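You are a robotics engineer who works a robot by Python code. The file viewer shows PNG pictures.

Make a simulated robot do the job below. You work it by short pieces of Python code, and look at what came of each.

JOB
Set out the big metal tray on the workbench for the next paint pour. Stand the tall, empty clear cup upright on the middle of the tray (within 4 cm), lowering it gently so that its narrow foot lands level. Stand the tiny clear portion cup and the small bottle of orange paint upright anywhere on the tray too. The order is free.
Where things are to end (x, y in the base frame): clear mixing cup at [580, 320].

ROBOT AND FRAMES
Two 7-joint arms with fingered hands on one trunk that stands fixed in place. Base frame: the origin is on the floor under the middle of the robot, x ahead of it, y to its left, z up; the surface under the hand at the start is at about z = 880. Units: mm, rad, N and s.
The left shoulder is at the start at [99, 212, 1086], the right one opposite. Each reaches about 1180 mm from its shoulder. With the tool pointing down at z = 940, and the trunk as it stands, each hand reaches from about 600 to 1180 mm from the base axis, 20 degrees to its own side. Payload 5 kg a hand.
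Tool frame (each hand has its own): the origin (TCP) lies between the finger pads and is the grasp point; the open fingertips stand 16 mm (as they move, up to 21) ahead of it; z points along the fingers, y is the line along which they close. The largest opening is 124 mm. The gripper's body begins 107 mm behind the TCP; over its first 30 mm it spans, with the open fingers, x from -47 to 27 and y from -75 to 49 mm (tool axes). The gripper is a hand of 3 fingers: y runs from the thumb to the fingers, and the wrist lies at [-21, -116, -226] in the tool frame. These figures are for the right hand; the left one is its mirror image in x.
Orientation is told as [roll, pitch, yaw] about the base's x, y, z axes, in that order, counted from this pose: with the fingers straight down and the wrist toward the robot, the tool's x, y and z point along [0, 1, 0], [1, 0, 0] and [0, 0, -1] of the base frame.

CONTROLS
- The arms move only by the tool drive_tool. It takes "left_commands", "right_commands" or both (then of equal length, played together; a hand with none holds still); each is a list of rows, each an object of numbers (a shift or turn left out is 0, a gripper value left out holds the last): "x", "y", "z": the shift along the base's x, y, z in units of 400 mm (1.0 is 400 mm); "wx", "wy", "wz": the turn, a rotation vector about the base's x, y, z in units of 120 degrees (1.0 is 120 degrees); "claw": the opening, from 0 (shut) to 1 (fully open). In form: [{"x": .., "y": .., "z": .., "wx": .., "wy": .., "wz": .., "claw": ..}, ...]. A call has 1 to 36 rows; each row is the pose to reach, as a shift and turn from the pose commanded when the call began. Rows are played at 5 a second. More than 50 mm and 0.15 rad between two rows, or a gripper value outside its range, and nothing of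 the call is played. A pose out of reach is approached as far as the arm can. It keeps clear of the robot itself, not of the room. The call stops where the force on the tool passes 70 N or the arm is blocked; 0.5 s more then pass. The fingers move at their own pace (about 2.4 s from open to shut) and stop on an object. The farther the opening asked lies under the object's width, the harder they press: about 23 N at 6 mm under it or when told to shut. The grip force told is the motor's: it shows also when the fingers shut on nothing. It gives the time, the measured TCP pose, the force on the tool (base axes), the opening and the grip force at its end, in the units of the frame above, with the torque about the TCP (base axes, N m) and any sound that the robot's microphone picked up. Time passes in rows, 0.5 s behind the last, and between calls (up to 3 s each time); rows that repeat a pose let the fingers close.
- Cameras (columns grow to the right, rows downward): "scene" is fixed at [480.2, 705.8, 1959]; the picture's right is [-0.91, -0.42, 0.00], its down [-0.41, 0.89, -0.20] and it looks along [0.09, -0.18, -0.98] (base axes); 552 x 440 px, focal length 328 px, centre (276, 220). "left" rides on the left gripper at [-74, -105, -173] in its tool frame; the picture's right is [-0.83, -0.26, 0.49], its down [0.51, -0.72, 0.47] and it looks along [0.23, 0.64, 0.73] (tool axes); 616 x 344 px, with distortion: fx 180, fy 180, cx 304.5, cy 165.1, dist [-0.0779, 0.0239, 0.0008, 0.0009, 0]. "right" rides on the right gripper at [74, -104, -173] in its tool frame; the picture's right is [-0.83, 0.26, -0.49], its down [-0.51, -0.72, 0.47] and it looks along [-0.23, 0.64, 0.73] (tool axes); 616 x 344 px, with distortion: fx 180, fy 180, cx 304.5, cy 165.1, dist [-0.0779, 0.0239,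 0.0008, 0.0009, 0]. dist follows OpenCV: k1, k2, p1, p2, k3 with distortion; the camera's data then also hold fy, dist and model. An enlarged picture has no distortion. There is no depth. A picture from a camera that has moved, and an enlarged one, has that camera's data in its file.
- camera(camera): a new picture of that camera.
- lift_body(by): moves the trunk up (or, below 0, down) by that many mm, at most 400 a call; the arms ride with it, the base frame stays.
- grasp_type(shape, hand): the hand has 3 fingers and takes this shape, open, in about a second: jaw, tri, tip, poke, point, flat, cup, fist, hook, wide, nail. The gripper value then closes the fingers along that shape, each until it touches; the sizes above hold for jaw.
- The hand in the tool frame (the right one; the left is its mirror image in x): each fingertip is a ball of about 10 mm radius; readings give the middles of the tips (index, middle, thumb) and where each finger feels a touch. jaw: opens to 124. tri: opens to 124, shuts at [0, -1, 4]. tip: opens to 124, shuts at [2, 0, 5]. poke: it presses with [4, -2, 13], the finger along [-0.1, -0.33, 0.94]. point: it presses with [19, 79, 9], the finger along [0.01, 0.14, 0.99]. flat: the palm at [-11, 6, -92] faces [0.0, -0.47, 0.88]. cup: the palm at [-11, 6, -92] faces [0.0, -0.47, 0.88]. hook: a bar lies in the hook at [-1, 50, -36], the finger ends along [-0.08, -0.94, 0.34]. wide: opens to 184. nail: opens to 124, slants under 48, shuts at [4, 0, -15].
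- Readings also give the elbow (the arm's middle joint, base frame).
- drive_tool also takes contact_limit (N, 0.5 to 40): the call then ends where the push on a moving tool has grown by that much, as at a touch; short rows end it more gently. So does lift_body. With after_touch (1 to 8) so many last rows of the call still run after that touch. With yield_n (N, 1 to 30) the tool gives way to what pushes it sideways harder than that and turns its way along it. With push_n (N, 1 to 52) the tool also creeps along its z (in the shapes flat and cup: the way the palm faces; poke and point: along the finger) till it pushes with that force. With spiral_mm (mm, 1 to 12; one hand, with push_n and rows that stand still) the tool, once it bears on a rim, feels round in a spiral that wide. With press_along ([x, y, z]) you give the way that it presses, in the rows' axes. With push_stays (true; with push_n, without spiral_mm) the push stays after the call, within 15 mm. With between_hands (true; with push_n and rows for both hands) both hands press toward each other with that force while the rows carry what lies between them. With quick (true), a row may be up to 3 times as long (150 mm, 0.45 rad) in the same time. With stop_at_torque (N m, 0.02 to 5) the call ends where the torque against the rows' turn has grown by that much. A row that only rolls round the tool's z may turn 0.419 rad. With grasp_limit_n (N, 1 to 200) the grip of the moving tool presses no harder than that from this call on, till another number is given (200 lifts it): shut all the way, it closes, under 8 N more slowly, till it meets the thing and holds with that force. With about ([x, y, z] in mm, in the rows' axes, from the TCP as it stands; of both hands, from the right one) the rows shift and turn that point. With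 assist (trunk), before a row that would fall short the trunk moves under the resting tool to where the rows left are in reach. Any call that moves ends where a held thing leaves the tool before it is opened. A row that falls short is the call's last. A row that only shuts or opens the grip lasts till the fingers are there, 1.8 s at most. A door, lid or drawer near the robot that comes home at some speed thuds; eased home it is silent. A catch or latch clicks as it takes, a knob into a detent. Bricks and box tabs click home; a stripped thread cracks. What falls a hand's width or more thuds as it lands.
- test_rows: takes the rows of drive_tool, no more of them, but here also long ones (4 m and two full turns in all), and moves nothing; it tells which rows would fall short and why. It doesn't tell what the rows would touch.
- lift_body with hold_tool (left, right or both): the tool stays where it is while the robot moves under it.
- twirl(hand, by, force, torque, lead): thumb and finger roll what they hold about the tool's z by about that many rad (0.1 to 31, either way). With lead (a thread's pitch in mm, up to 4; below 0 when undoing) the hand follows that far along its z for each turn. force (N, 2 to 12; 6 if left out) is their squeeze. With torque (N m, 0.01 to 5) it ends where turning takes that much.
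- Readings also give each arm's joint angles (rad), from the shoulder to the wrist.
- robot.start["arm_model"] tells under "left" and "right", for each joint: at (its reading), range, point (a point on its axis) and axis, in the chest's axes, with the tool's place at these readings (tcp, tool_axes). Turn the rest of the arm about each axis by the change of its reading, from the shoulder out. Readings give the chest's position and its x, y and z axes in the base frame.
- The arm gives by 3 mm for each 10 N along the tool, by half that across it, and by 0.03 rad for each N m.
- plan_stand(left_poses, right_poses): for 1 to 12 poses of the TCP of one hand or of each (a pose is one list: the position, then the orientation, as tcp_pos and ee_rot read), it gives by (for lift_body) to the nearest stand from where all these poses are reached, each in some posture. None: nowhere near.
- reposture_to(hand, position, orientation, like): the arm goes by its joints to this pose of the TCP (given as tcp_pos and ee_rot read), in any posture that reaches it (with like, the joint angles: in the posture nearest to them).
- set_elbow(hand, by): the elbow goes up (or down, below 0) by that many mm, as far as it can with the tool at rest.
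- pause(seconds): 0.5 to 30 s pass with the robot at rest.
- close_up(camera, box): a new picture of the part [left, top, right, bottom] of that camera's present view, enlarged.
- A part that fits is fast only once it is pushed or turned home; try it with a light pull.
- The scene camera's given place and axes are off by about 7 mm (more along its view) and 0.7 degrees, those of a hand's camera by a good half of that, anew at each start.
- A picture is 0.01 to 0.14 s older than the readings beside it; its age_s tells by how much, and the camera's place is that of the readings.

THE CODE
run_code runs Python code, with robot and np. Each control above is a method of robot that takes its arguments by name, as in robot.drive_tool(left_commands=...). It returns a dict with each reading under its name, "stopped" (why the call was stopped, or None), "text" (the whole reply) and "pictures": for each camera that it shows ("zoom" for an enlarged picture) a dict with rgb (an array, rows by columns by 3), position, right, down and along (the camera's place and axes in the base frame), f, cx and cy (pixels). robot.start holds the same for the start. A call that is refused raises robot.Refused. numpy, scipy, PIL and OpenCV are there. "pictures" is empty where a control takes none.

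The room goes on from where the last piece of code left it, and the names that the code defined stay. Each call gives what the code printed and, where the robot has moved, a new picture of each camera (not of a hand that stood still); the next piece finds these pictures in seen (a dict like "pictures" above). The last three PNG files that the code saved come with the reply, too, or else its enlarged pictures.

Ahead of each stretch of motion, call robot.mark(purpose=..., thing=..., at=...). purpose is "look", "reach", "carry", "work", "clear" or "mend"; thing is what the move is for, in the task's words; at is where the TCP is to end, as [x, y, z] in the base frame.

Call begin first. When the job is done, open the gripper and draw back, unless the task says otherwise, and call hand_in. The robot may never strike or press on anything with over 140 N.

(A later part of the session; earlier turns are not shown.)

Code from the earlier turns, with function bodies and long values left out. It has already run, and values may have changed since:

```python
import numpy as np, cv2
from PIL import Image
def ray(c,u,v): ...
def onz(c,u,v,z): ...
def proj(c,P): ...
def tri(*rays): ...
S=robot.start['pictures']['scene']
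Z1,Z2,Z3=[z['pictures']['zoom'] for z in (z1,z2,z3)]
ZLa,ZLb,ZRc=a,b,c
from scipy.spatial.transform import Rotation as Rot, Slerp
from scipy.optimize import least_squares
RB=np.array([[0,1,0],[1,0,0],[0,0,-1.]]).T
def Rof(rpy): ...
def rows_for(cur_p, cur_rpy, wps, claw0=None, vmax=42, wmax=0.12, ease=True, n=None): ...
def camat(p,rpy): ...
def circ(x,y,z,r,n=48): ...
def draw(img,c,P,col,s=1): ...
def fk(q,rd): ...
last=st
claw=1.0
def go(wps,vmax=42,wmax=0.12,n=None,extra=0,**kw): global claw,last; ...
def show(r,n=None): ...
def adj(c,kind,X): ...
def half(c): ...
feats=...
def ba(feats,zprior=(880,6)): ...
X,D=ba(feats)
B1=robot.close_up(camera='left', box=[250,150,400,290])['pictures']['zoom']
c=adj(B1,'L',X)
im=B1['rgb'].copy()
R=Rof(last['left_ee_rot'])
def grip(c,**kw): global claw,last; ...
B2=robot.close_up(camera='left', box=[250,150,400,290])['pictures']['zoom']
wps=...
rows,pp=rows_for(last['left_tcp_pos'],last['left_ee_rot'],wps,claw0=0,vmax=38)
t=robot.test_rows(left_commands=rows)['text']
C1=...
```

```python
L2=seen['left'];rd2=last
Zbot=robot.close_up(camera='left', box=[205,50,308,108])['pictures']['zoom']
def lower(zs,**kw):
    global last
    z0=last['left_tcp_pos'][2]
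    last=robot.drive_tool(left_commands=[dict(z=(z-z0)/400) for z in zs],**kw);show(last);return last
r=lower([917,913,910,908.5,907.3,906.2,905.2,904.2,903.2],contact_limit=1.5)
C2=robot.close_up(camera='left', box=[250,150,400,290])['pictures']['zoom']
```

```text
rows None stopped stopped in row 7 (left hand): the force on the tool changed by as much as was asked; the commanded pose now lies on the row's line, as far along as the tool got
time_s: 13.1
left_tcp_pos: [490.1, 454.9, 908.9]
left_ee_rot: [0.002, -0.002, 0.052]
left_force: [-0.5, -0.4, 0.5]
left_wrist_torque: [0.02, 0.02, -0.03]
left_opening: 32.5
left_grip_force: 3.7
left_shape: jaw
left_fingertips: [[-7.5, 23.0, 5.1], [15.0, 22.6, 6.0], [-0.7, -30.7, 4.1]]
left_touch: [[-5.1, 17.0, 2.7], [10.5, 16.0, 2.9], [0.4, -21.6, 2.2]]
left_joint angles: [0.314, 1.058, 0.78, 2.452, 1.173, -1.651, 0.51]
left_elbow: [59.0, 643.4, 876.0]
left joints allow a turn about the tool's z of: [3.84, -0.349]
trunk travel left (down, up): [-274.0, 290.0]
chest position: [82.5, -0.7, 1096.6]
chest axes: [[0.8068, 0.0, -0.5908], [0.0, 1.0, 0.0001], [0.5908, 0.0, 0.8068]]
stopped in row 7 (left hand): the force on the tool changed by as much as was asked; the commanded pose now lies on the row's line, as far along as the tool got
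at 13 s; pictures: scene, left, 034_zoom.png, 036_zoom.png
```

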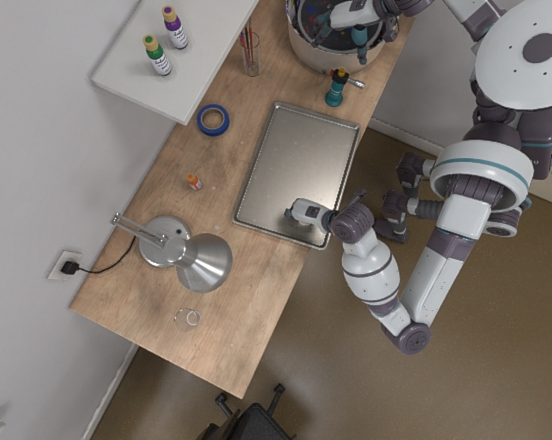

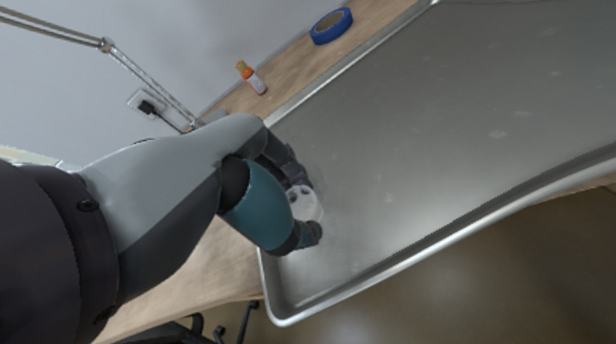

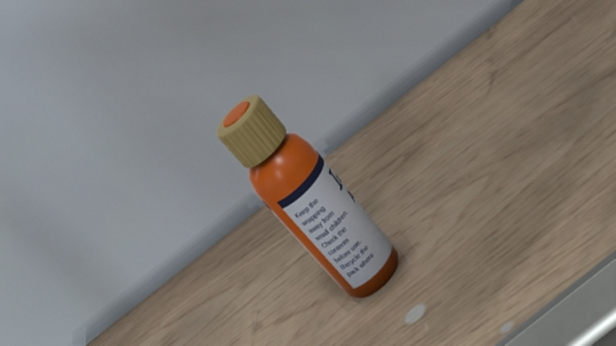

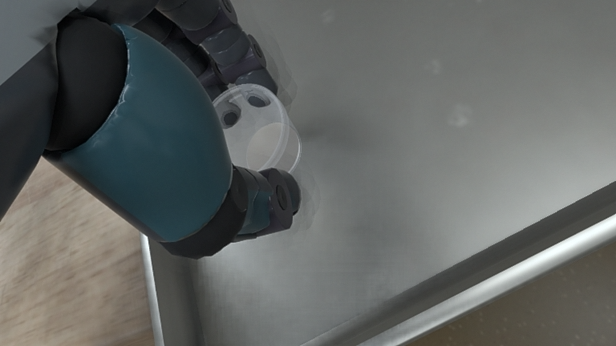

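```python
L3=seen['left']
def ortho(c,z,x0,x1,y0,y1,s=2):
    xs=np.arange(x1,x0,-1/s);ys=np.arange(y1,y0,-1/s)
    Yg,Xg=np.meshgrid(ys,xs)
    q=proj(c,np.c_[Xg.ravel(),Yg.ravel(),np.full(Xg.size,z)])-0.5
    return cv2.remap(c['rgb'],q[:,0].reshape(Xg.shape).astype(np.float32),q[:,1].reshape(Xg.shape).astype(np.float32),cv2.INTER_CUBIC)
T1=robot.close_up(camera='left', box=[310,60,560,260])['pictures']['zoom']
T2=robot.close_up(camera='scene', box=[235,110,365,214])['pictures']['zoom']
def enh(im):
    g=cv2.cvtColor(im,cv2.COLOR_RGB2GRAY).astype(np.float32);return np.clip(128+10*(cv2.GaussianBlur(g,(0,0),1.5)-cv2.GaussianBlur(g,(0,0),14)),0,255).astype(np.uint8)
o1=ortho(adj(T1,'L',X),885,440,740,150,450);o2=ortho(adj(T2,'S',X),885,440,740,150,450)
Image.fromarray(np.hstack([enh(o1),enh(o2)])).save('o.png')
Image.fromarray(np.hstack([B2['rgb'][50:250,180:350],C1['rgb'][50:250,180:350],C2['rgb'][50:250,180:350]])).resize((1275,500),Image.LANCZOS).save('cmp.png')
```

```text
at 13 s; pictures: o.png, cmp.png
```

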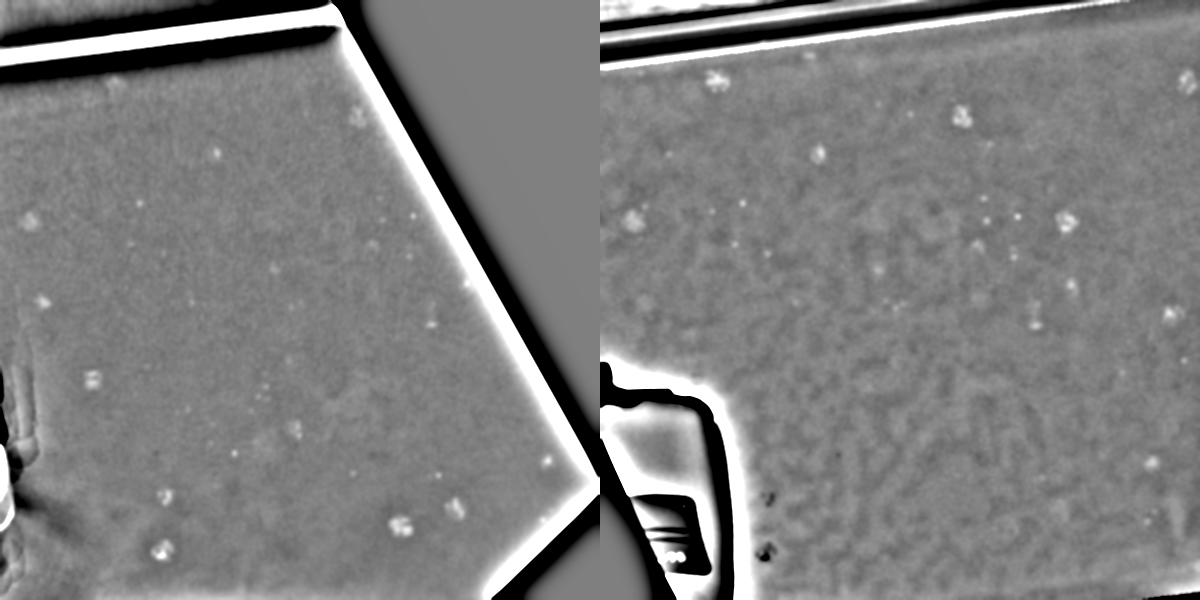

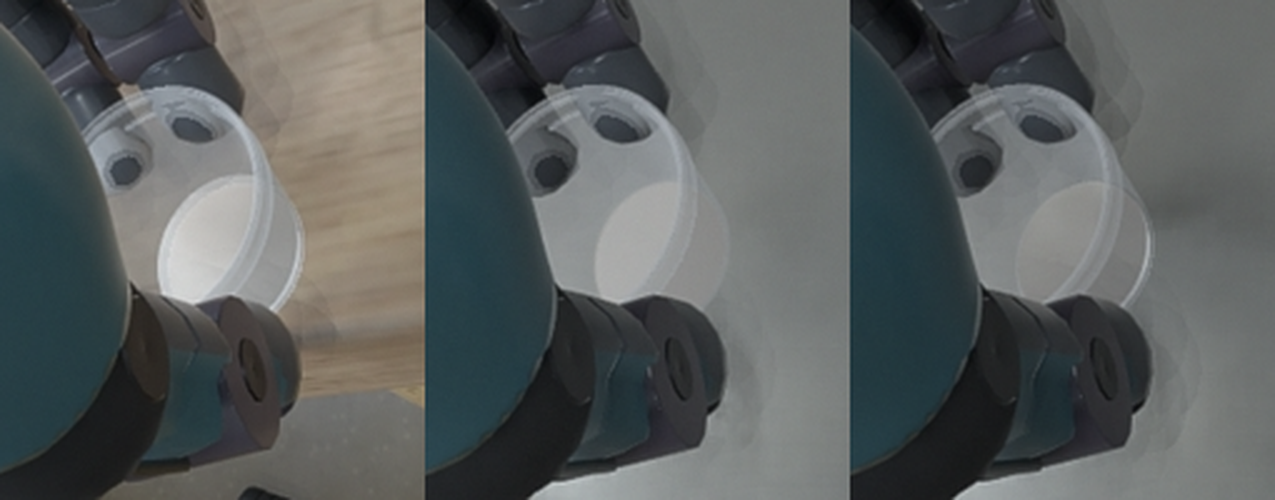

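```python
top=tri(ray(adj(Z2,'S',X),261,300),ray(adj(ZLb,'L',X),127,62))[0];rimc=tri(ray(adj(Z2,'S',X),342,338),ray(adj(ZLb,'L',X),245,205))[0]
print(top,rimc)
lamp=np.vstack([circ(*(rimc+(top-rimc)*t),72-35*min(1,t/0.55)) for t in np.linspace(-0.25,1,12)])
hp=np.array([[x,y,z,0] for x in(-31,37) for y in(-83,0,91) for z in(-110,-60,15)]+[[x,y,-140,0] for x in(-31,47) for y in(-75,49)]+[[21,-116,-226,75],[21,-83,-182,55],[-74,-105,-173,35]],float)
def clear(p0,a0,rows):
    R0_=Rof(a0);out=[]
    for r_ in rows:
        p=np.array(p0)+400*np.array([r_.get(k,0) for k in 'xyz']);R=Rot.from_rotvec(np.radians(120)*np.array([r_.get(k,0) for k in('wx','wy','wz')])).as_matrix()@R0_
        H=p+hp[:,:3]@R.T
        out.append((np.linalg.norm(H[:,None]-lamp[None],axis=2).min(1)-hp[:,3]).min())
    return np.array(out)
wps=[([490,456,950],[0,0,0.05],0.55),([486,560,1000],[0,0,0.0],0.65),([490,740,1020],[0,0,-0.1],0.8),([560,868,1025],[0,0,-0.2],0.88),([669,889.5,1018],[0,0,-0.2],0.88)]
rows,pp=rows_for(last['left_tcp_pos'],last['left_ee_rot'],wps,claw0=0.55)
cl=clear(last['left_tcp_pos'],last['left_ee_rot'],rows);print(cl)
t=robot.test_rows(left_commands=rows)['text'];print(t)
if 'every row' in t and cl.min()>35:
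    robot.mark(purpose='clear',thing='tiny clear portion cup',at=[490,456,950])
    grip(0.55)
    print(last['left_opening'])
```

```text
[ 686.4  717.2 1326.3] [ 647.5  720.3 1214. ]
[199.7 187.4 172.8 144.9 109.2  79.5  58.   41.9  33.7  31.   31.   27.1
  25.   26.6  31.6  34.8  42.4  39.7  26.7  23. ]
every row is in reach
left fingertips at the last pose, as now bent (base frame): [[690.0, 878.0, 1013.0], [695.0, 900.0, 1013.0], [639.0, 895.0, 1014.0]]
at 13 s; pictures: scene
```

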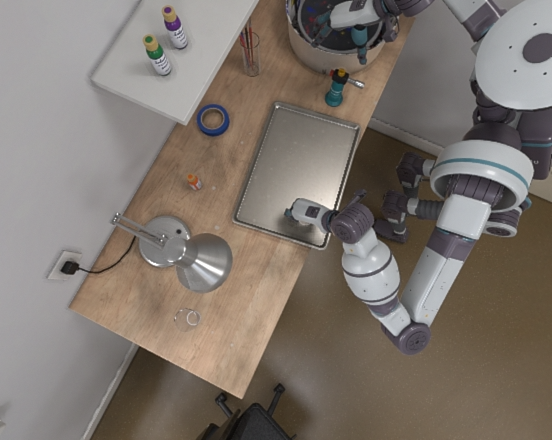

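```python
yw=-0.35
tc=np.array([670.8,891.8]);xh=np.array([-np.sin(yw),np.cos(yw)]);yh=np.array([np.cos(yw),np.sin(yw)])
tg=tc-2.5*xh
wps=[([490,456,948],[0,0,0.05],0.55),([468,570,990],[0,0,0.0],0.62),([455,750,1005],[0,0,-0.12],0.75),([535,888,1018],[0,0,-0.28],0.86),([tg[0],tg[1],1018],[0,0,yw],0.86)]
rows,pp=rows_for(last['left_tcp_pos'],last['left_ee_rot'],wps,claw0=0.55)
cl=clear(last['left_tcp_pos'],last['left_ee_rot'],rows);print(cl)
t=robot.test_rows(left_commands=rows)['text'];print(t)
if 'every row' in t and cl.min()>35:
    robot.mark(purpose='clear',thing='tiny clear portion cup',at=[490,456,948])
    grip(0.55)
    if last['left_opening']>58:
        robot.mark(purpose='reach',thing='tall clear mixing cup',at=[tg[0],tg[1],962])
        go(wps)
```

```text
[199.6 186.9 173.1 147.5 116.8  92.3  76.3  65.6  61.3  62.8  65.3  61.9
  59.1  60.4  62.   55.6  47.9  45.2  50.   44.7  40.4]
every row is in reach
left fingertips at the last pose, as now bent (base frame): [[689.0, 875.0, 1013.0], [697.0, 896.0, 1013.0], [641.0, 900.0, 1014.0]]
rows None stopped None
time_s: 14.8
left_tcp_pos: [490.1, 454.9, 908.7]
left_ee_rot: [0.002, -0.002, 0.052]
left_force: [-0.1, -0.4, 0.5]
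left_mean force: [-0.04, -0.04, 0.05]
left_wrist_torque: [-0.02, -0.02, 0.02]
left_opening: 68.4
left_grip_force: 0.1
left_shape: jaw
left_fingertips: [[-8.9, 43.9, 4.8], [15.4, 43.8, 4.6], [0.3, -45.0, 4.5]]
left_joint angles: [0.314, 1.058, 0.78, 2.452, 1.173, -1.651, 0.51]
left_elbow: [59.0, 643.4, 876.0]
left joints allow a turn about the tool's z of: [3.84, -0.349]
trunk travel left (down, up): [-274.0, 290.0]
chest position: [82.6, -0.6, 1096.6]
chest axes: [[0.8068, 0.0, -0.5909], [0.0, 1.0, 0.0], [0.5909, 0.0, 0.8068]]
rows 21 stopped None
time_s: 19.5
left_tcp_pos: [670.4, 890.1, 1016.6]
left_ee_rot: [-0.004, 0.001, -0.35]
left_force: [0.4, -0.7, 0.3]
left_wrist_torque: [0.0, 0.04, -0.01]
left_opening: 108.3
left_grip_force: 0.0
left_shape: jaw
left_fingertips: [[-8.2, 63.4, 4.8], [16.2, 62.7, 5.0], [-0.5, -64.2, 4.1]]
left_joint angles: [-0.127, 1.899, 0.656, 0.696, 2.37, -1.325, -1.04]
left_elbow: [241.1, 658.8, 1190.4]
left joints allow a turn about the tool's z of: [0.175, -2.967]
trunk travel left (down, up): [-274.0, 290.0]
chest position: [82.2, 0.5, 1095.5]
chest axes: [[0.8065, -0.0002, -0.5912], [0.0002, 1.0, -0.0001], [0.5912, -0.0001, 0.8065]]
at 20 s; pictures: scene, left
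```

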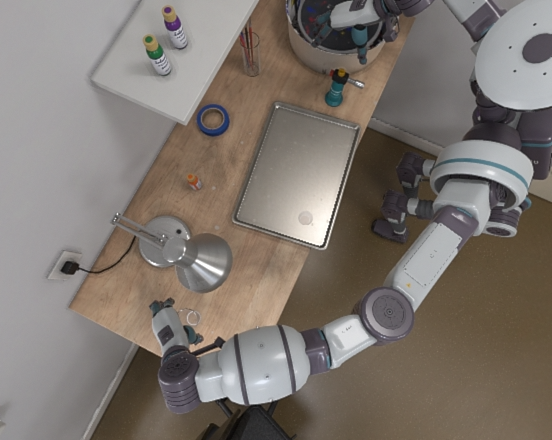

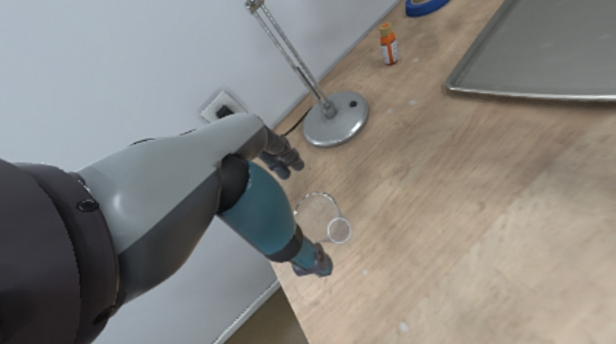

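```python
E1=robot.close_up(camera='left', box=[255,175,390,255])['pictures']['zoom']
c=adj(E1,'L',X);im=E1['rgb'].copy()
draw(im,c,circ(671,891.5,977.1,34.3),(0,255,0));draw(im,c,circ(670.6,892.2,883.5,21.7),(0,255,0))
Image.fromarray(np.vstack([E1['rgb'],im])).save('ov.png')
E2=robot.close_up(camera='scene', box=[260,180,352,253])['pictures']['zoom']
Image.fromarray(E2['rgb']).save('pc.png')
```

```text
at 20 s; pictures: ov.png, pc.png
```

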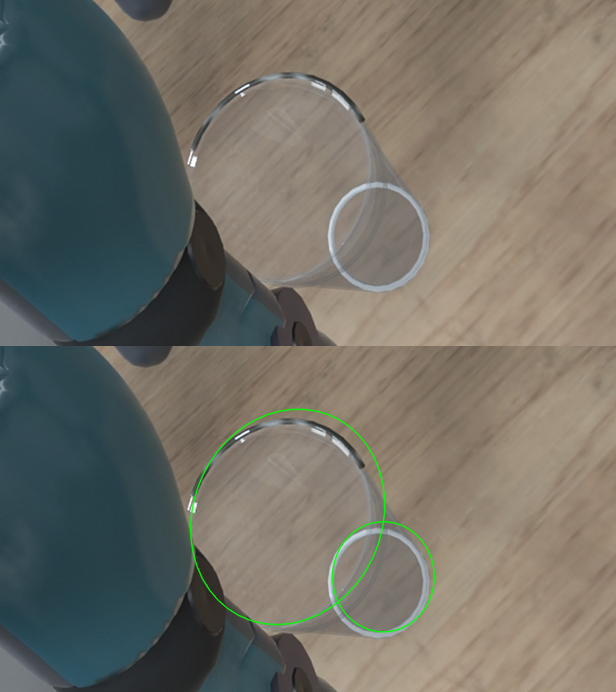

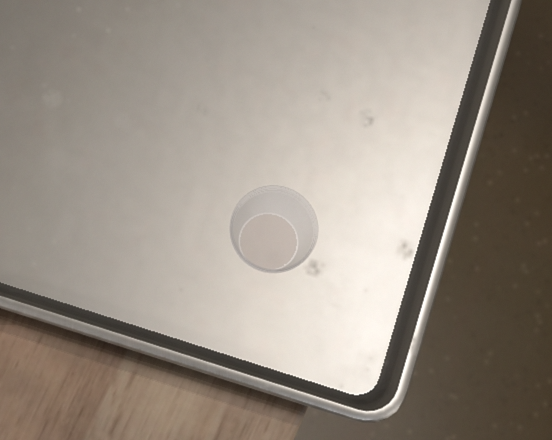

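```python
feats['tfoot'][0].append(('L',E1,379,236.5));feats['trim'][0].append(('L',E1,283,179.5))
feats['btop'][0].append(('L',Zbot,236,114));feats['spot1'][0].append(('L',Zbot,415,314))
X,D=ba(feats)
c=adj(E1,'L',X);f_=onz(c,379.5,237,D['tfoot'][2]);r_=onz(c,283.5,180,D['trim'][2]);print(f_,r_)
tc=(f_[:2]+r_[:2])/2; tg=tc-3*xh; print(tc,tg)
robot.mark(purpose='reach',thing='tall clear mixing cup',at=[tg[0],tg[1],962])
go([([tg[0],tg[1],990],[0,0,yw],0.84),([tg[0],tg[1],962],[0,0,yw],0.78)],vmax=18)
E3=robot.close_up(camera='left', box=[235,150,390,270])['pictures']['zoom']
c=adj(E3,'L',X);im=E3['rgb'].copy()
R=Rof(last['left_ee_rot'])
for t in last['left_fingertips']:
    p=np.array(last['left_tcp_pos'])+R@np.array(t);q=proj(c,p)[0];rr=10*c['f']/((p-c['position'])@c['along'])
    cv2.circle(im,tuple(int(round(v)) for v in q),int(rr),(255,0,0),1)
draw(im,c,circ(*tc,D['trim'][2],34),(0,255,0));draw(im,c,circ(*tc,D['tfoot'][2],21.7),(0,255,0))
Image.fromarray(np.vstack([E3['rgb'],im])).save('ov.png')
```

```text
cost 10.952982723000478 n 89 cams [ 1.3  1.9  2.8  3.8 -0.3 -8.8 -4.8 -2.1  4.1  1.  -2.6 -1.4 -1.1  1.2
 -0.5 -1.  -1.5 -2.2] zt 880.5541940830511 2.3905306756513998
spot1 [814.  491.4 880.7] [1.9 1.9 2.4]
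spot2 [740.7 609.5 880.4] [2.  1.8 2.4]
spot3 [768.  647.3 880.5] [2.7 2.  2.5]
button [840.6 676.9 903.9] [2.5 2.  2.9]
pfoot [453.  944.9 881.7] [1.6 1.8 2.5]
prim [452.9 944.8 912.6] [1.6 1.9 3.1]
tfoot [671.7 896.8 882.5] [1.7 1.6 2.5]
trim [671.9 896.1 975.3] [1.7 1.6 2.6]
btop [869.6 508.9 973.2] [2.  1.9 2.4]
corner [ 430.7 1040.3  880.5] [1.9 2.1 2.5]
[671.9 897.3 882.5] [670.1 896.6 975.3]
[671. 897.] [670.  894.1]
rows 6 stopped None
time_s: 21.2
left_tcp_pos: [670.0, 894.3, 962.8]
left_ee_rot: [0.005, -0.003, -0.35]
left_force: [-0.3, 0.4, -0.6]
left_wrist_torque: [-0.02, -0.01, 0.04]
left_opening: 100.9
left_grip_force: 2.4
left_shape: jaw
left_fingertips: [[-7.6, 59.3, 4.7], [15.7, 57.3, 5.3], [-0.6, -58.6, 3.7]]
left_joint angles: [-0.187, 1.854, 0.663, 0.745, 2.388, -1.243, -1.072]
left_elbow: [230.6, 665.9, 1169.1]
left joints allow a turn about the tool's z of: [0.175, -3.142]
trunk travel left (down, up): [-274.0, 290.0]
chest position: [82.4, 0.5, 1095.5]
chest axes: [[0.8064, 0.0, -0.5914], [0.0, 1.0, 0.0], [0.5914, 0.0, 0.8064]]
at 21 s; pictures: scene, left, ov.png
```

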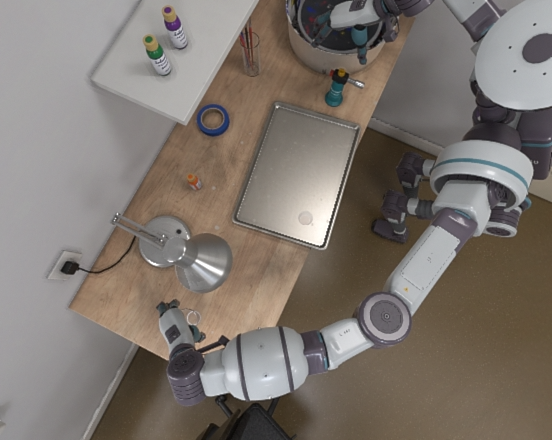

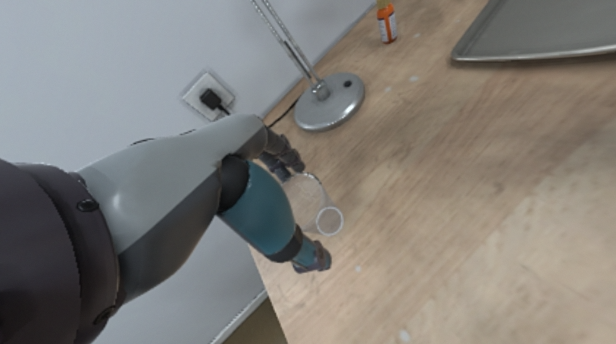

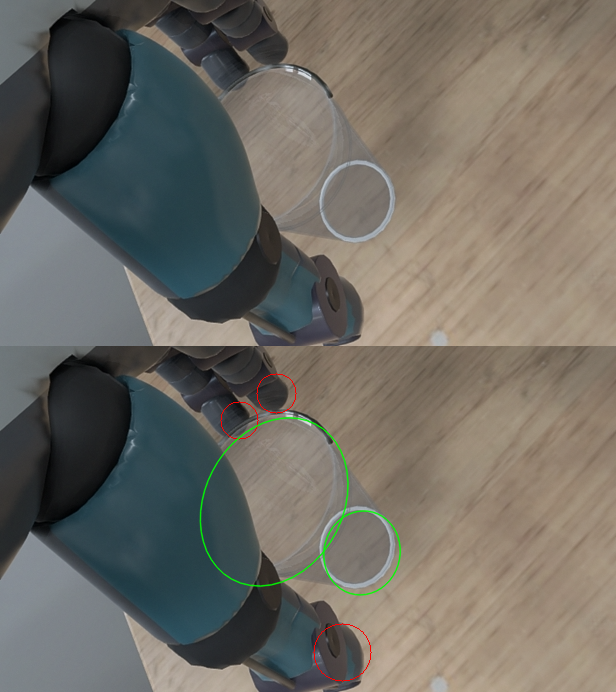

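```python
r=grip(0.0,grasp_limit_n=4,n=2)
E4=robot.close_up(camera='left', box=[235,150,390,270])['pictures']['zoom']
Image.fromarray(np.vstack([E3['rgb'],E4['rgb']])).save('ov.png')
```

```text
rows None stopped None
time_s: 23.8
left_tcp_pos: [669.9, 894.4, 962.9]
left_ee_rot: [0.005, -0.003, -0.35]
left_force: [0.7, -0.7, 0.0]
left_mean force: [-0.03, 0.06, -0.09]
left_wrist_torque: [-0.02, 0.02, -0.01]
left_opening: 54.9
left_grip_force: 4.3
left_shape: jaw
left_fingertips: [[-8.9, 31.9, 5.8], [15.2, 33.7, 4.2], [-0.7, -45.7, 4.3]]
left_touch: [[-5.3, 25.4, 5.2], -, [1.2, -36.5, 1.4]]
left_joint angles: [-0.187, 1.854, 0.663, 0.745, 2.388, -1.243, -1.072]
left_elbow: [230.6, 665.9, 1169.1]
left joints allow a turn about the tool's z of: [0.175, -3.142]
trunk travel left (down, up): [-274.0, 290.0]
chest position: [82.4, 0.5, 1095.5]
chest axes: [[0.8064, 0.0, -0.5914], [0.0, 1.0, 0.0], [0.5914, 0.0, 0.8064]]
at 24 s; pictures: scene, left, ov.png
```

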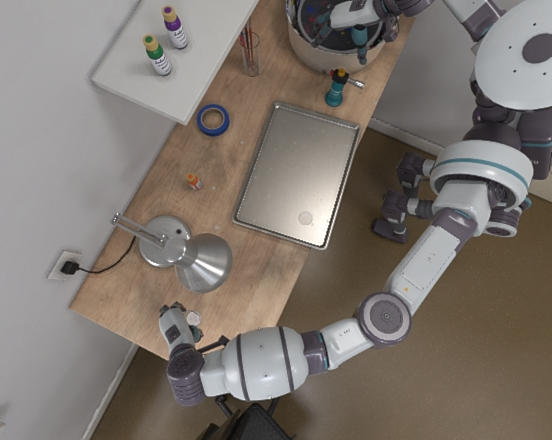

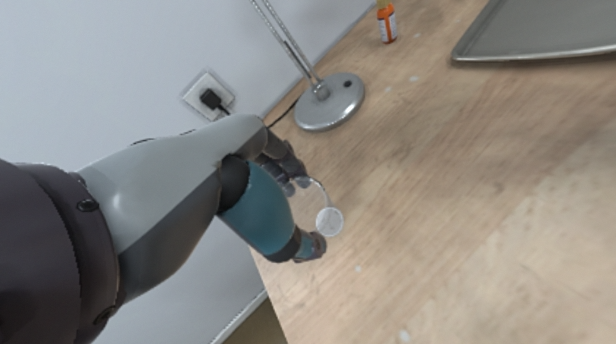

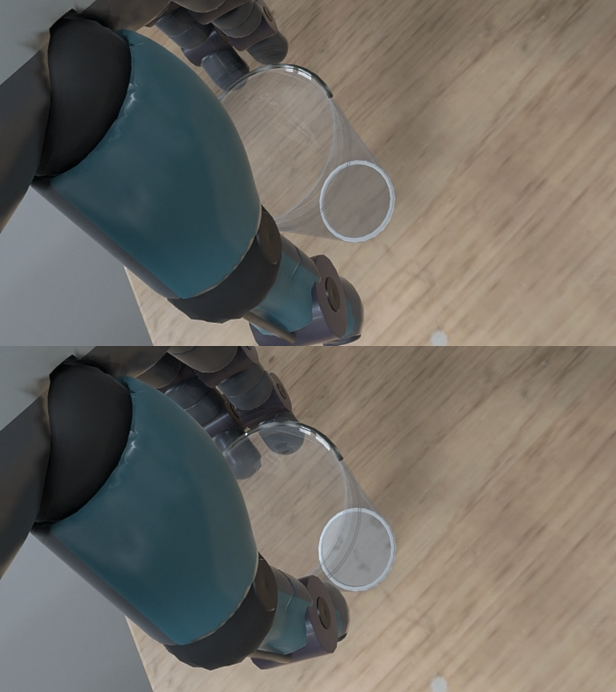

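```python
rd4=last
E5=robot.close_up(camera='left', box=[265,172,372,238])['pictures']['zoom']
def big(z,name,box=None,s=3):
    im=z['rgb'];
    if box is None: box=(0,0,im.shape[1],im.shape[0])
    im=cv2.resize(im[box[1]:box[3],box[0]:box[2]],None,fx=s,fy=s,interpolation=cv2.INTER_CUBIC).copy()
    for u in range((box[0]+19)//20*20,box[2],20):
        cv2.line(im,((u-box[0])*s,0),((u-box[0])*s,8),(255,255,0),1);cv2.putText(im,str(u),((u-box[0])*s-10,20),0,0.35,(255,255,0))
    for v in range((box[1]+19)//20*20,box[3],20):
        cv2.line(im,(0,(v-box[1])*s),(8,(v-box[1])*s),(255,255,0),1);cv2.putText(im,str(v),(10,(v-box[1])*s+4),0,0.35,(255,255,0))
    Image.fromarray(im).save(name)
big(E3,'e3.png',(200,45,420,260),4);big(E4,'e4.png',(200,45,420,260),4)
```

```text
at 24 s; pictures: e3.png, e4.png
```

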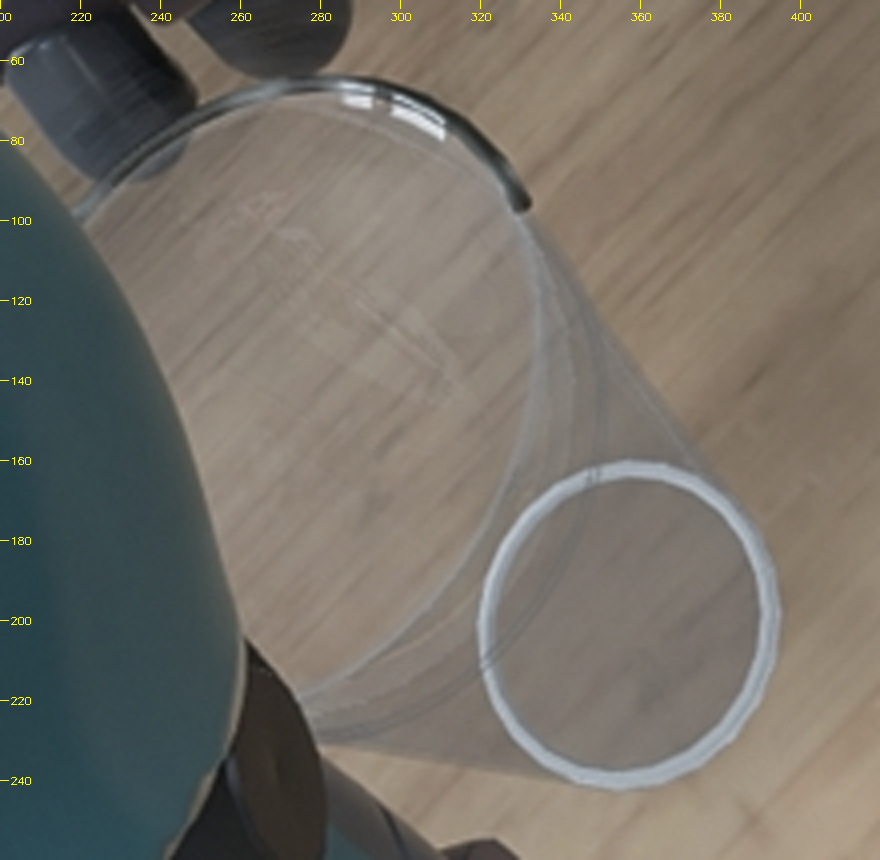

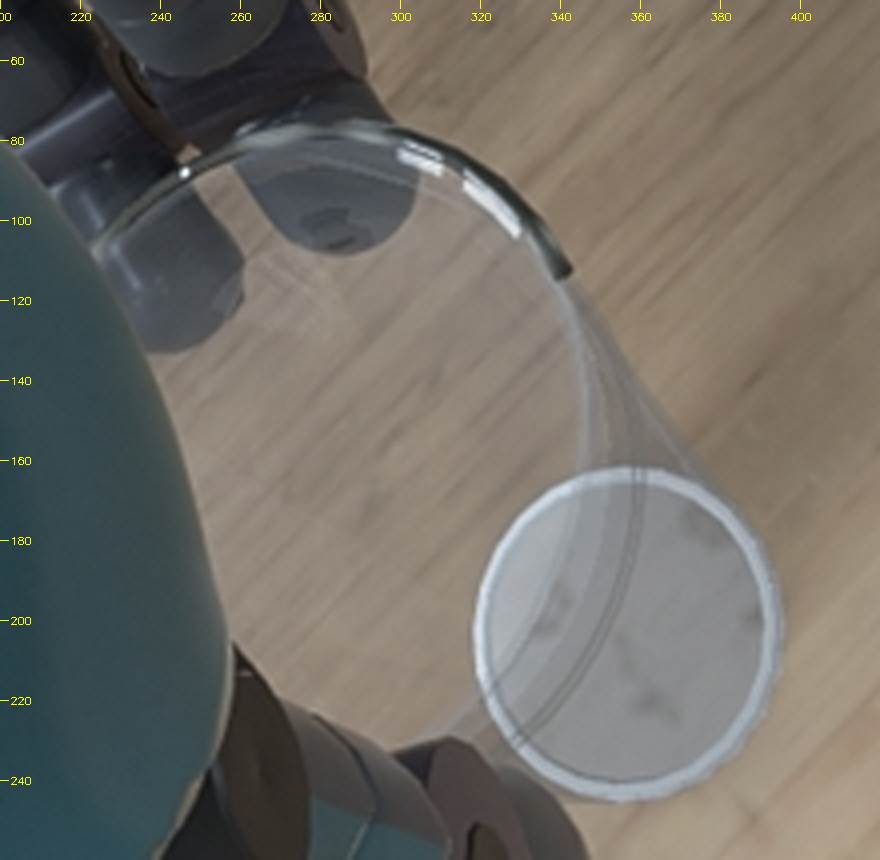

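```python
def unbig(P,off=(200,45),s=4): return np.array(P,float)/s+off
rim3=unbig([(85,213),(130,162),(200,116),(270,89),(330,83),(390,92),(450,122),(495,165),(522,205),(538,280),(535,370),(520,450),(490,520),(440,595),(380,652),(310,697)])
foot3=unbig([(485,630),(498,560),(540,505),(590,477),(640,468),(700,487),(750,535),(770,615),(755,690),(700,755),(620,779),(550,757),(500,695)])
rim4=unbig([(100,248),(140,205),(186,172),(250,142),(330,130),(400,138),(460,163),(520,212),(562,270),(582,350),(585,440),(575,520),(548,605),(500,675),(440,733)])
foot4=unbig([(480,630),(495,560),(540,505),(590,480),(640,474),(700,492),(755,545),(775,620),(760,695),(700,768),(620,792),(545,765),(497,700)])
def ringres(c,pts,cen,ax,r):
    out=[]
    for u,v in pts:
        o,d=ray(c,u,v);p=o+d*((cen-o)@ax)/(d@ax);out.append(np.linalg.norm(p-cen)-r)
    return np.array(out)
c3=adj(E3,'L',X);ez=np.array([0,0,1.])
s=least_squares(lambda x:np.r_[ringres(c3,foot3,np.array([x[0],x[1],881.5]),ez,x[2]),ringres(c3,rim3,np.array([x[0],x[1],881.5+x[4]]),ez,x[3])],[671,897,21,34,93]);print(s.x,np.abs(s.fun).max());cupm=s.x
def fitcup(c,foot,rim,f0):
    def f(x):
        ax=np.array([x[3],x[4],1]);ax/=np.linalg.norm(ax)
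        return np.r_[ringres(c,foot,x[:3],ax,cupm[2]),ringres(c,rim,x[:3]+ax*cupm[4],ax,cupm[3])]
    s=least_squares(f,np.r_[f0,0,0],x_scale=[1,1,1,.01,.01]);ax=np.array([s.x[3],s.x[4],1]);ax/=np.linalg.norm(ax)
    sd=np.sqrt(np.diag(np.linalg.inv(s.jac.T@s.jac)))*0.3
    print('foot',s.x[:3],'lean deg',np.degrees(s.x[3:]),'sd',sd[:3],np.degrees(sd[3:]),'res',np.abs(s.fun).max().round(2));return s.x[:3],ax
fitcup(c3,foot3,rim3,[671,897,882])
f4,ax4=fitcup(adj(E4,'L',X),foot4,rim4,[671,897,882])
R4=Rof(rd4['left_ee_rot']);footT=R4.T@(f4-rd4['left_tcp_pos']);axT=R4.T@ax4;print(footT,axT*100)
```

```text
[675.4 896.8  20.6  32.8  95.7] 0.6807110251868664
foot [675.5 897.  881. ] lean deg [ 0.1 -0.3] sd [0.3 0.1 0.4] [0.1 0.1] res 0.56
foot [674.1 897.7 882.5] lean deg [-4.3  0.4] sd [0.3 0.1 0.5] [0.1 0.1] res 0.52
[ 4.1  2.5 80.4] [ -1.5  -7.  -99.7]
at 24 s; pictures: none, as the robot has not moved
```

```python
yw2=-0.2
tgt=np.array([580,320,0])-Rof([0,0,yw2])@footT
wps=[([667,895,995],[0,0,yw],0),([540,892,1020],[0,0,-0.3],0),([455,750,1025],[0,0,-0.22],0),([480,560,1036],[0,0,yw2],0),([560,365,1032],[0,0,yw2],0),([tgt[0],tgt[1],1005],[0,0,yw2],0)]
rows,pp=rows_for(last['left_tcp_pos'],last['left_ee_rot'],wps,claw0=0,vmax=34)
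cl=clear(last['left_tcp_pos'],last['left_ee_rot'],rows);print(cl,len(rows))
t=robot.test_rows(left_commands=rows)['text'];print(t)
if 'every row' in t and cl.min()>35:
    robot.mark(purpose='carry',thing='tall clear mixing cup',at=[tgt[0],tgt[1],966])
    go(wps,vmax=34)
    F1=robot.close_up(camera='left', box=[235,150,390,270])['pictures']['zoom']
    big(F1,'f1.png',(200,45,420,260),4)
```

```text
[ 56.4  50.3  49.1  58.7  52.7  50.8  56.   60.7  58.8  55.3  53.7  52.9
  52.9  50.7  42.7  37.7  36.   40.1  49.7  63.6  80.   97.6 116.1 136.
 157.3 176.9 191.2 205.3 219.8 230.5 237.2 239.6] 32
every row is in reach
left fingertips at the last pose, as now bent (base frame): [[606.0, 301.0, 999.0], [612.0, 325.0, 1001.0], [533.0, 325.0, 1001.0]]
rows 32 stopped None
time_s: 30.7
left_tcp_pos: [575.1, 317.5, 1004.9]
left_ee_rot: [0.0, 0.003, -0.204]
left_force: [0.3, -0.7, 0.8]
left_wrist_torque: [0.0, 0.02, 0.0]
left_opening: 50.6
left_grip_force: 4.2
left_shape: jaw
left_fingertips: [[-7.3, 32.9, 4.6], [15.6, 31.3, 5.6], [-0.1, -41.6, 3.7]]
left_touch: [[-5.6, 26.1, 5.0], [10.8, 24.8, 3.9], [1.2, -32.9, 2.8]]
left_joint angles: [0.23, 1.74, 0.719, 2.347, 1.482, -1.185, 0.744]
left_elbow: [164.2, 679.7, 1172.4]
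left joints allow a turn about the tool's z of: [3.665, -2.443]
trunk travel left (down, up): [-274.0, 290.0]
chest position: [81.0, -0.3, 1097.9]
chest axes: [[0.8077, -0.0002, -0.5895], [0.0001, 1.0, -0.0002], [0.5895, 0.0001, 0.8077]]
at 31 s; pictures: scene, left, f1.png
```

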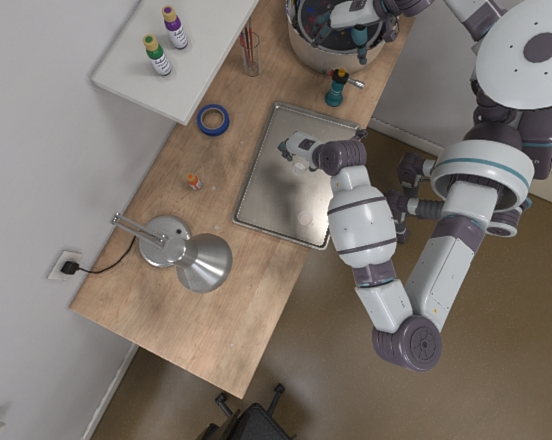

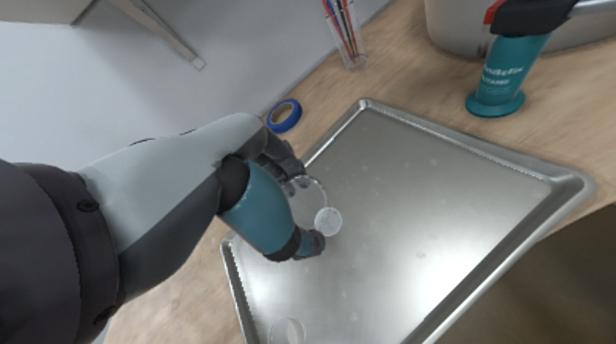

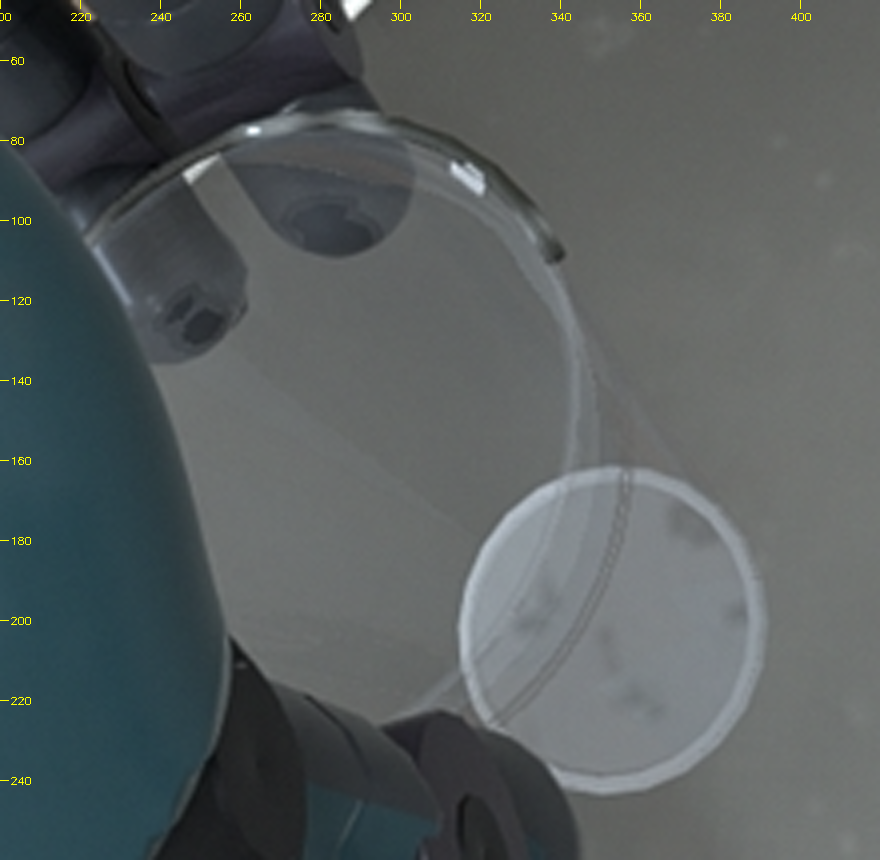

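```python
rd5=last
rim5=unbig([(92,238),(135,197),(190,160),(252,131),(330,120),(400,127),(460,152),(515,198),(555,256),(574,340),(574,420),(564,500),(540,580),(490,650),(420,705)])
foot5=unbig([(465,630),(480,560),(520,508),(570,480),(620,473),(680,489),(735,540),(758,620),(742,692),(685,760),(605,785),(560,775),(480,700)])
f5,ax5=fitcup(adj(F1,'L',X),foot5,rim5,[580,320,925])
R5=Rof(rd5['left_ee_rot']);footT=R5.T@(f5-rd5['left_tcp_pos']);axT=R5.T@ax5;print(footT,axT*100)
rv=np.cross(ax5,ez);rv=rv/np.linalg.norm(rv)*np.arccos(ax5[2]);Rn=Rot.from_rotvec(rv).as_matrix()@R5
an=Rot.from_matrix(Rn@RB.T).as_euler('xyz');print(np.degrees(an))
pn=np.array([580,320,885.])-Rn@footT;print(pn)
cs=[onz(adj(Z3,'S',X),*p,884) for p in [(220,67),(413,122),(330,404),(123,339)]];print(np.array(cs),np.mean(cs,0))
```

```text
foot [581.7 322.7 921.6] lean deg [-3.4 -1.2] sd [0.3 0.2 0.5] [0.1 0.1] res 0.61
[ 6.4  5.7 83.2] [ -3.2  -5.7 -99.8]
[ -1.9   3.2 -11.7]
[578.3 316.5 968.6]
[[748.4 125.6 884. ]
 [457.9  84.5 884. ]
 [400.7 513.1 884. ]
 [692.4 552.9 884. ]] [574.8 319.  884. ]
at 31 s; pictures: none, as the robot has not moved
```

```python
robot.mark(purpose='carry',thing='tall clear mixing cup',at=[float(v) for v in pn])
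go([([pn[0],pn[1],977],list(an),0)],n=5)
F2=robot.close_up(camera='left', box=[235,150,390,270])['pictures']['zoom']
big(F2,'f2.png',(200,45,420,260),4)
fitcup(adj(F2,'L',X),foot5,rim5,[580,320,895])
```

```text
rows 5 stopped None
time_s: 32.1
left_tcp_pos: [579.8, 315.1, 976.5]
left_ee_rot: [-0.032, 0.05, -0.205]
left_force: [0.5, -0.6, -1.1]
left_wrist_torque: [0.02, 0.0, 0.02]
left_opening: 50.4
left_grip_force: 3.7
left_shape: jaw
left_fingertips: [[-7.3, 32.9, 4.6], [15.6, 31.3, 5.6], [-0.1, -41.6, 3.7]]
left_touch: [[-5.9, 26.3, 6.2], [11.2, 24.4, 3.8], [0.1, -32.8, 2.7]]
left_joint angles: [0.185, 1.758, 0.684, 2.33, 1.487, -1.14, 0.745]
left_elbow: [173.5, 678.1, 1176.3]
left joints allow a turn about the tool's z of: [3.665, -2.443]
trunk travel left (down, up): [-274.0, 290.0]
chest position: [81.1, -0.4, 1097.9]
chest axes: [[0.8077, 0.0, -0.5896], [0.0, 1.0, 0.0], [0.5896, 0.0, 0.8077]]
foot [581.8 319.2 893.1] lean deg [-0.4  0. ] sd [0.2 0.1 0.5] [0.1 0.1] res 0.61
at 32 s; pictures: scene, left, f2.png
```

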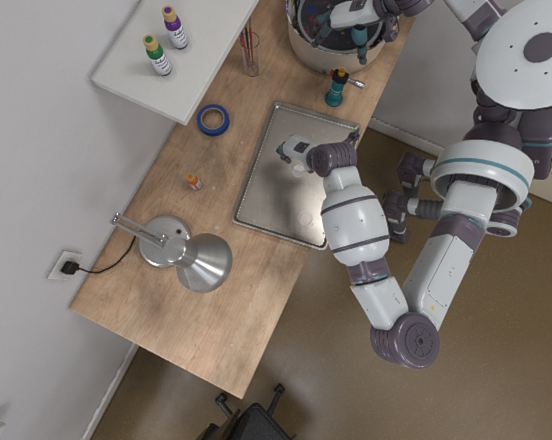

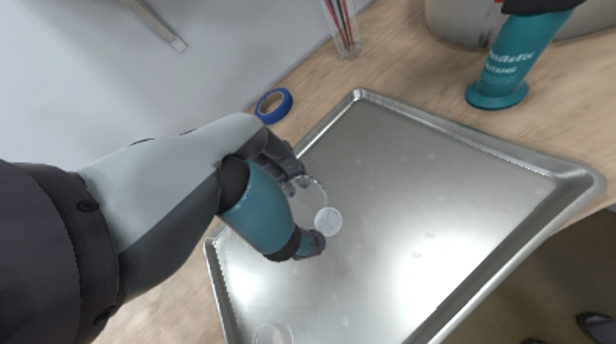

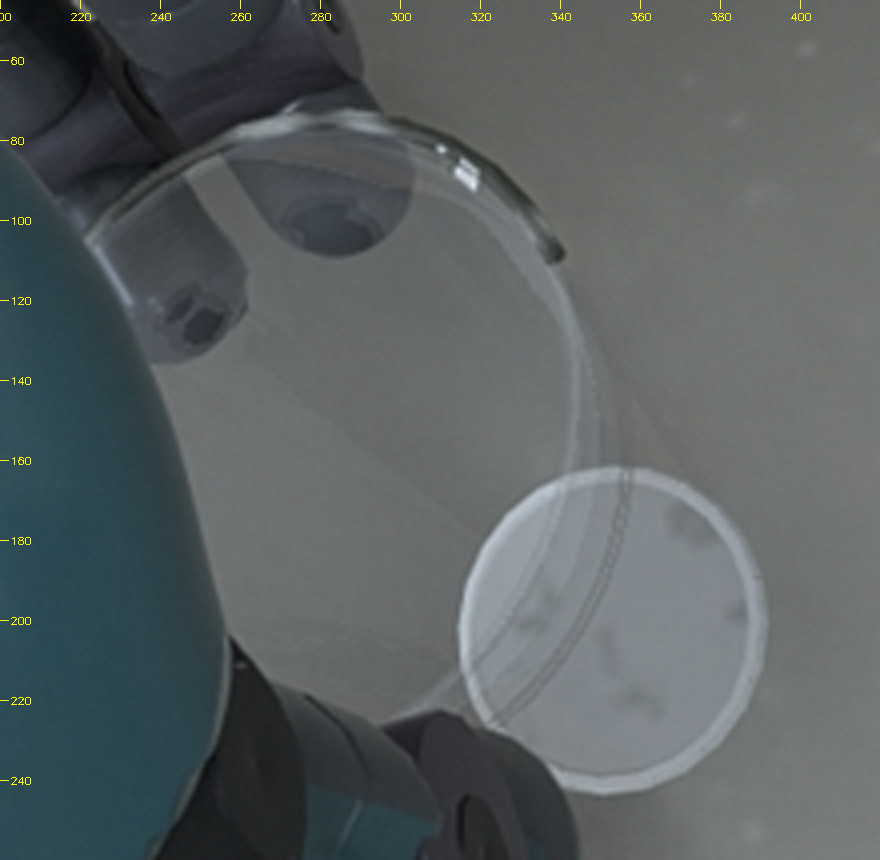

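```python
r=lower([974.5,973,971.8,970.8,969.8,968.8,967.8,966.8,965.8,964.8,963.8,962.8],contact_limit=1.5)
F3=robot.close_up(camera='left', box=[235,150,390,270])['pictures']['zoom']
big(F3,'f3.png',(200,45,420,260),4)
```

```text
rows None stopped stopped in row 12 (left hand): the force on the tool changed by as much as was asked; the commanded pose now lies on the row's line, as far along as the tool got
time_s: 35.2
left_tcp_pos: [580.7, 315.6, 963.7]
left_ee_rot: [-0.031, 0.059, -0.205]
left_force: [-0.2, 0.0, 0.5]
left_wrist_torque: [-0.04, -0.06, 0.02]
left_opening: 50.4
left_grip_force: 4.2
left_shape: jaw
left_fingertips: [[-7.3, 32.9, 4.6], [15.6, 31.3, 5.6], [-0.1, -41.6, 3.7]]
left_touch: [[-5.2, 26.2, 4.9], [10.8, 25.1, 3.6], [1.6, -32.8, 2.6]]
left_joint angles: [0.171, 1.758, 0.668, 2.33, 1.47, -1.129, 0.747]
left_elbow: [174.7, 679.4, 1170.9]
left joints allow a turn about the tool's z of: [3.665, -2.443]
trunk travel left (down, up): [-276.0, 288.0]
chest position: [81.0, -0.4, 1097.9]
chest axes: [[0.8077, 0.0, -0.5896], [0.0, 1.0, 0.0], [0.5896, 0.0, 0.8077]]
stopped in row 12 (left hand): the force on the tool changed by as much as was asked; the commanded pose now lies on the row's line, as far along as the tool got
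at 35 s; pictures: scene, left, f3.png
```

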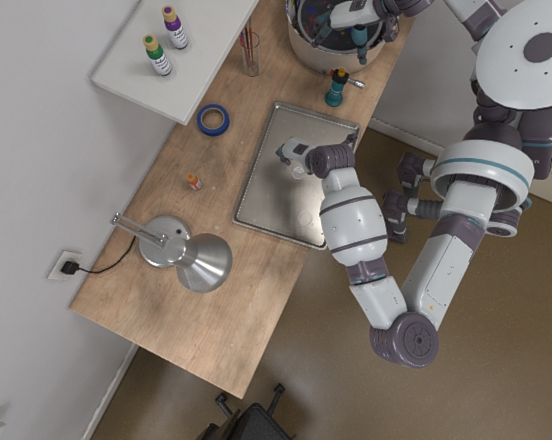

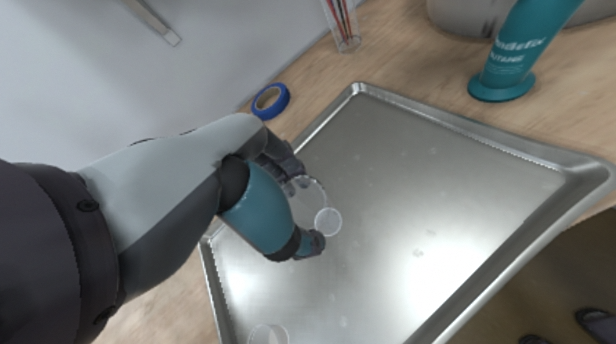

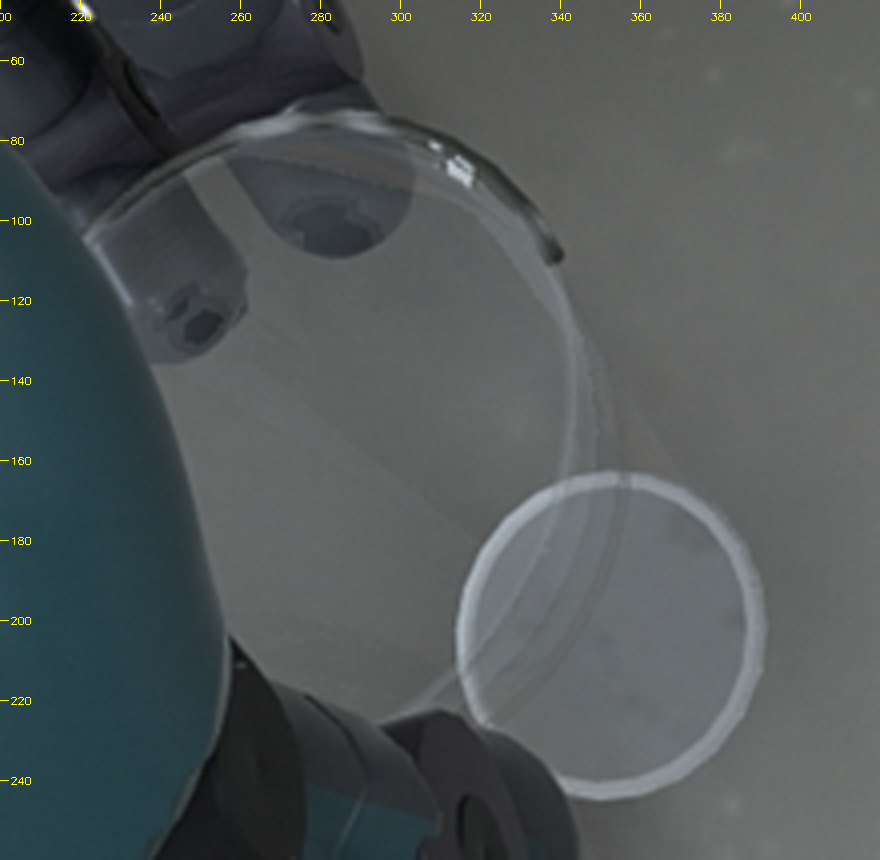

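```python
Sa=adj(S,'S',X)
for z in (1150,1200,1250,1300,1350,1400):
    print(z,[onz(Sa,*p,z)[:2] for p in [(187,123),(91,79),(257,0)]])
print('wall/bench',onz(Sa,69,308,880),onz(Sa,187,120,880))
G1=robot.close_up(camera='scene', box=[70,0,280,168])['pictures']['zoom']
G2=robot.close_up(camera='right', box=[300,0,616,176])['pictures']['zoom']
G3=robot.close_up(camera='left', box=[0,0,260,146])['pictures']['zoom']
```

```text
1150 [array([879.4, 415.1]), array([1181.9,  412.6]), array([882.9, -17.7])]
1200 [array([854.5, 433.1]), array([1138.3,  430.9]), array([857.8,  27.3])]
1250 [array([829.7, 451.2]), array([1094.6,  449.1]), array([832.7,  72.2])]
1300 [array([804.8, 469.3]), array([1051. ,  467.3]), array([807.6, 117.1])]
1350 [array([779.9, 487.4]), array([1007.3,  485.6]), array([782.5, 162. ])]
1400 [array([755. , 505.5]), array([963.7, 503.8]), array([757.4, 207. ])]
wall/bench [1044.4 1040.2  880. ] [1019.4  307.2  880. ]
at 35 s; pictures: 065_zoom.png, 066_zoom.png, 067_zoom.png
```

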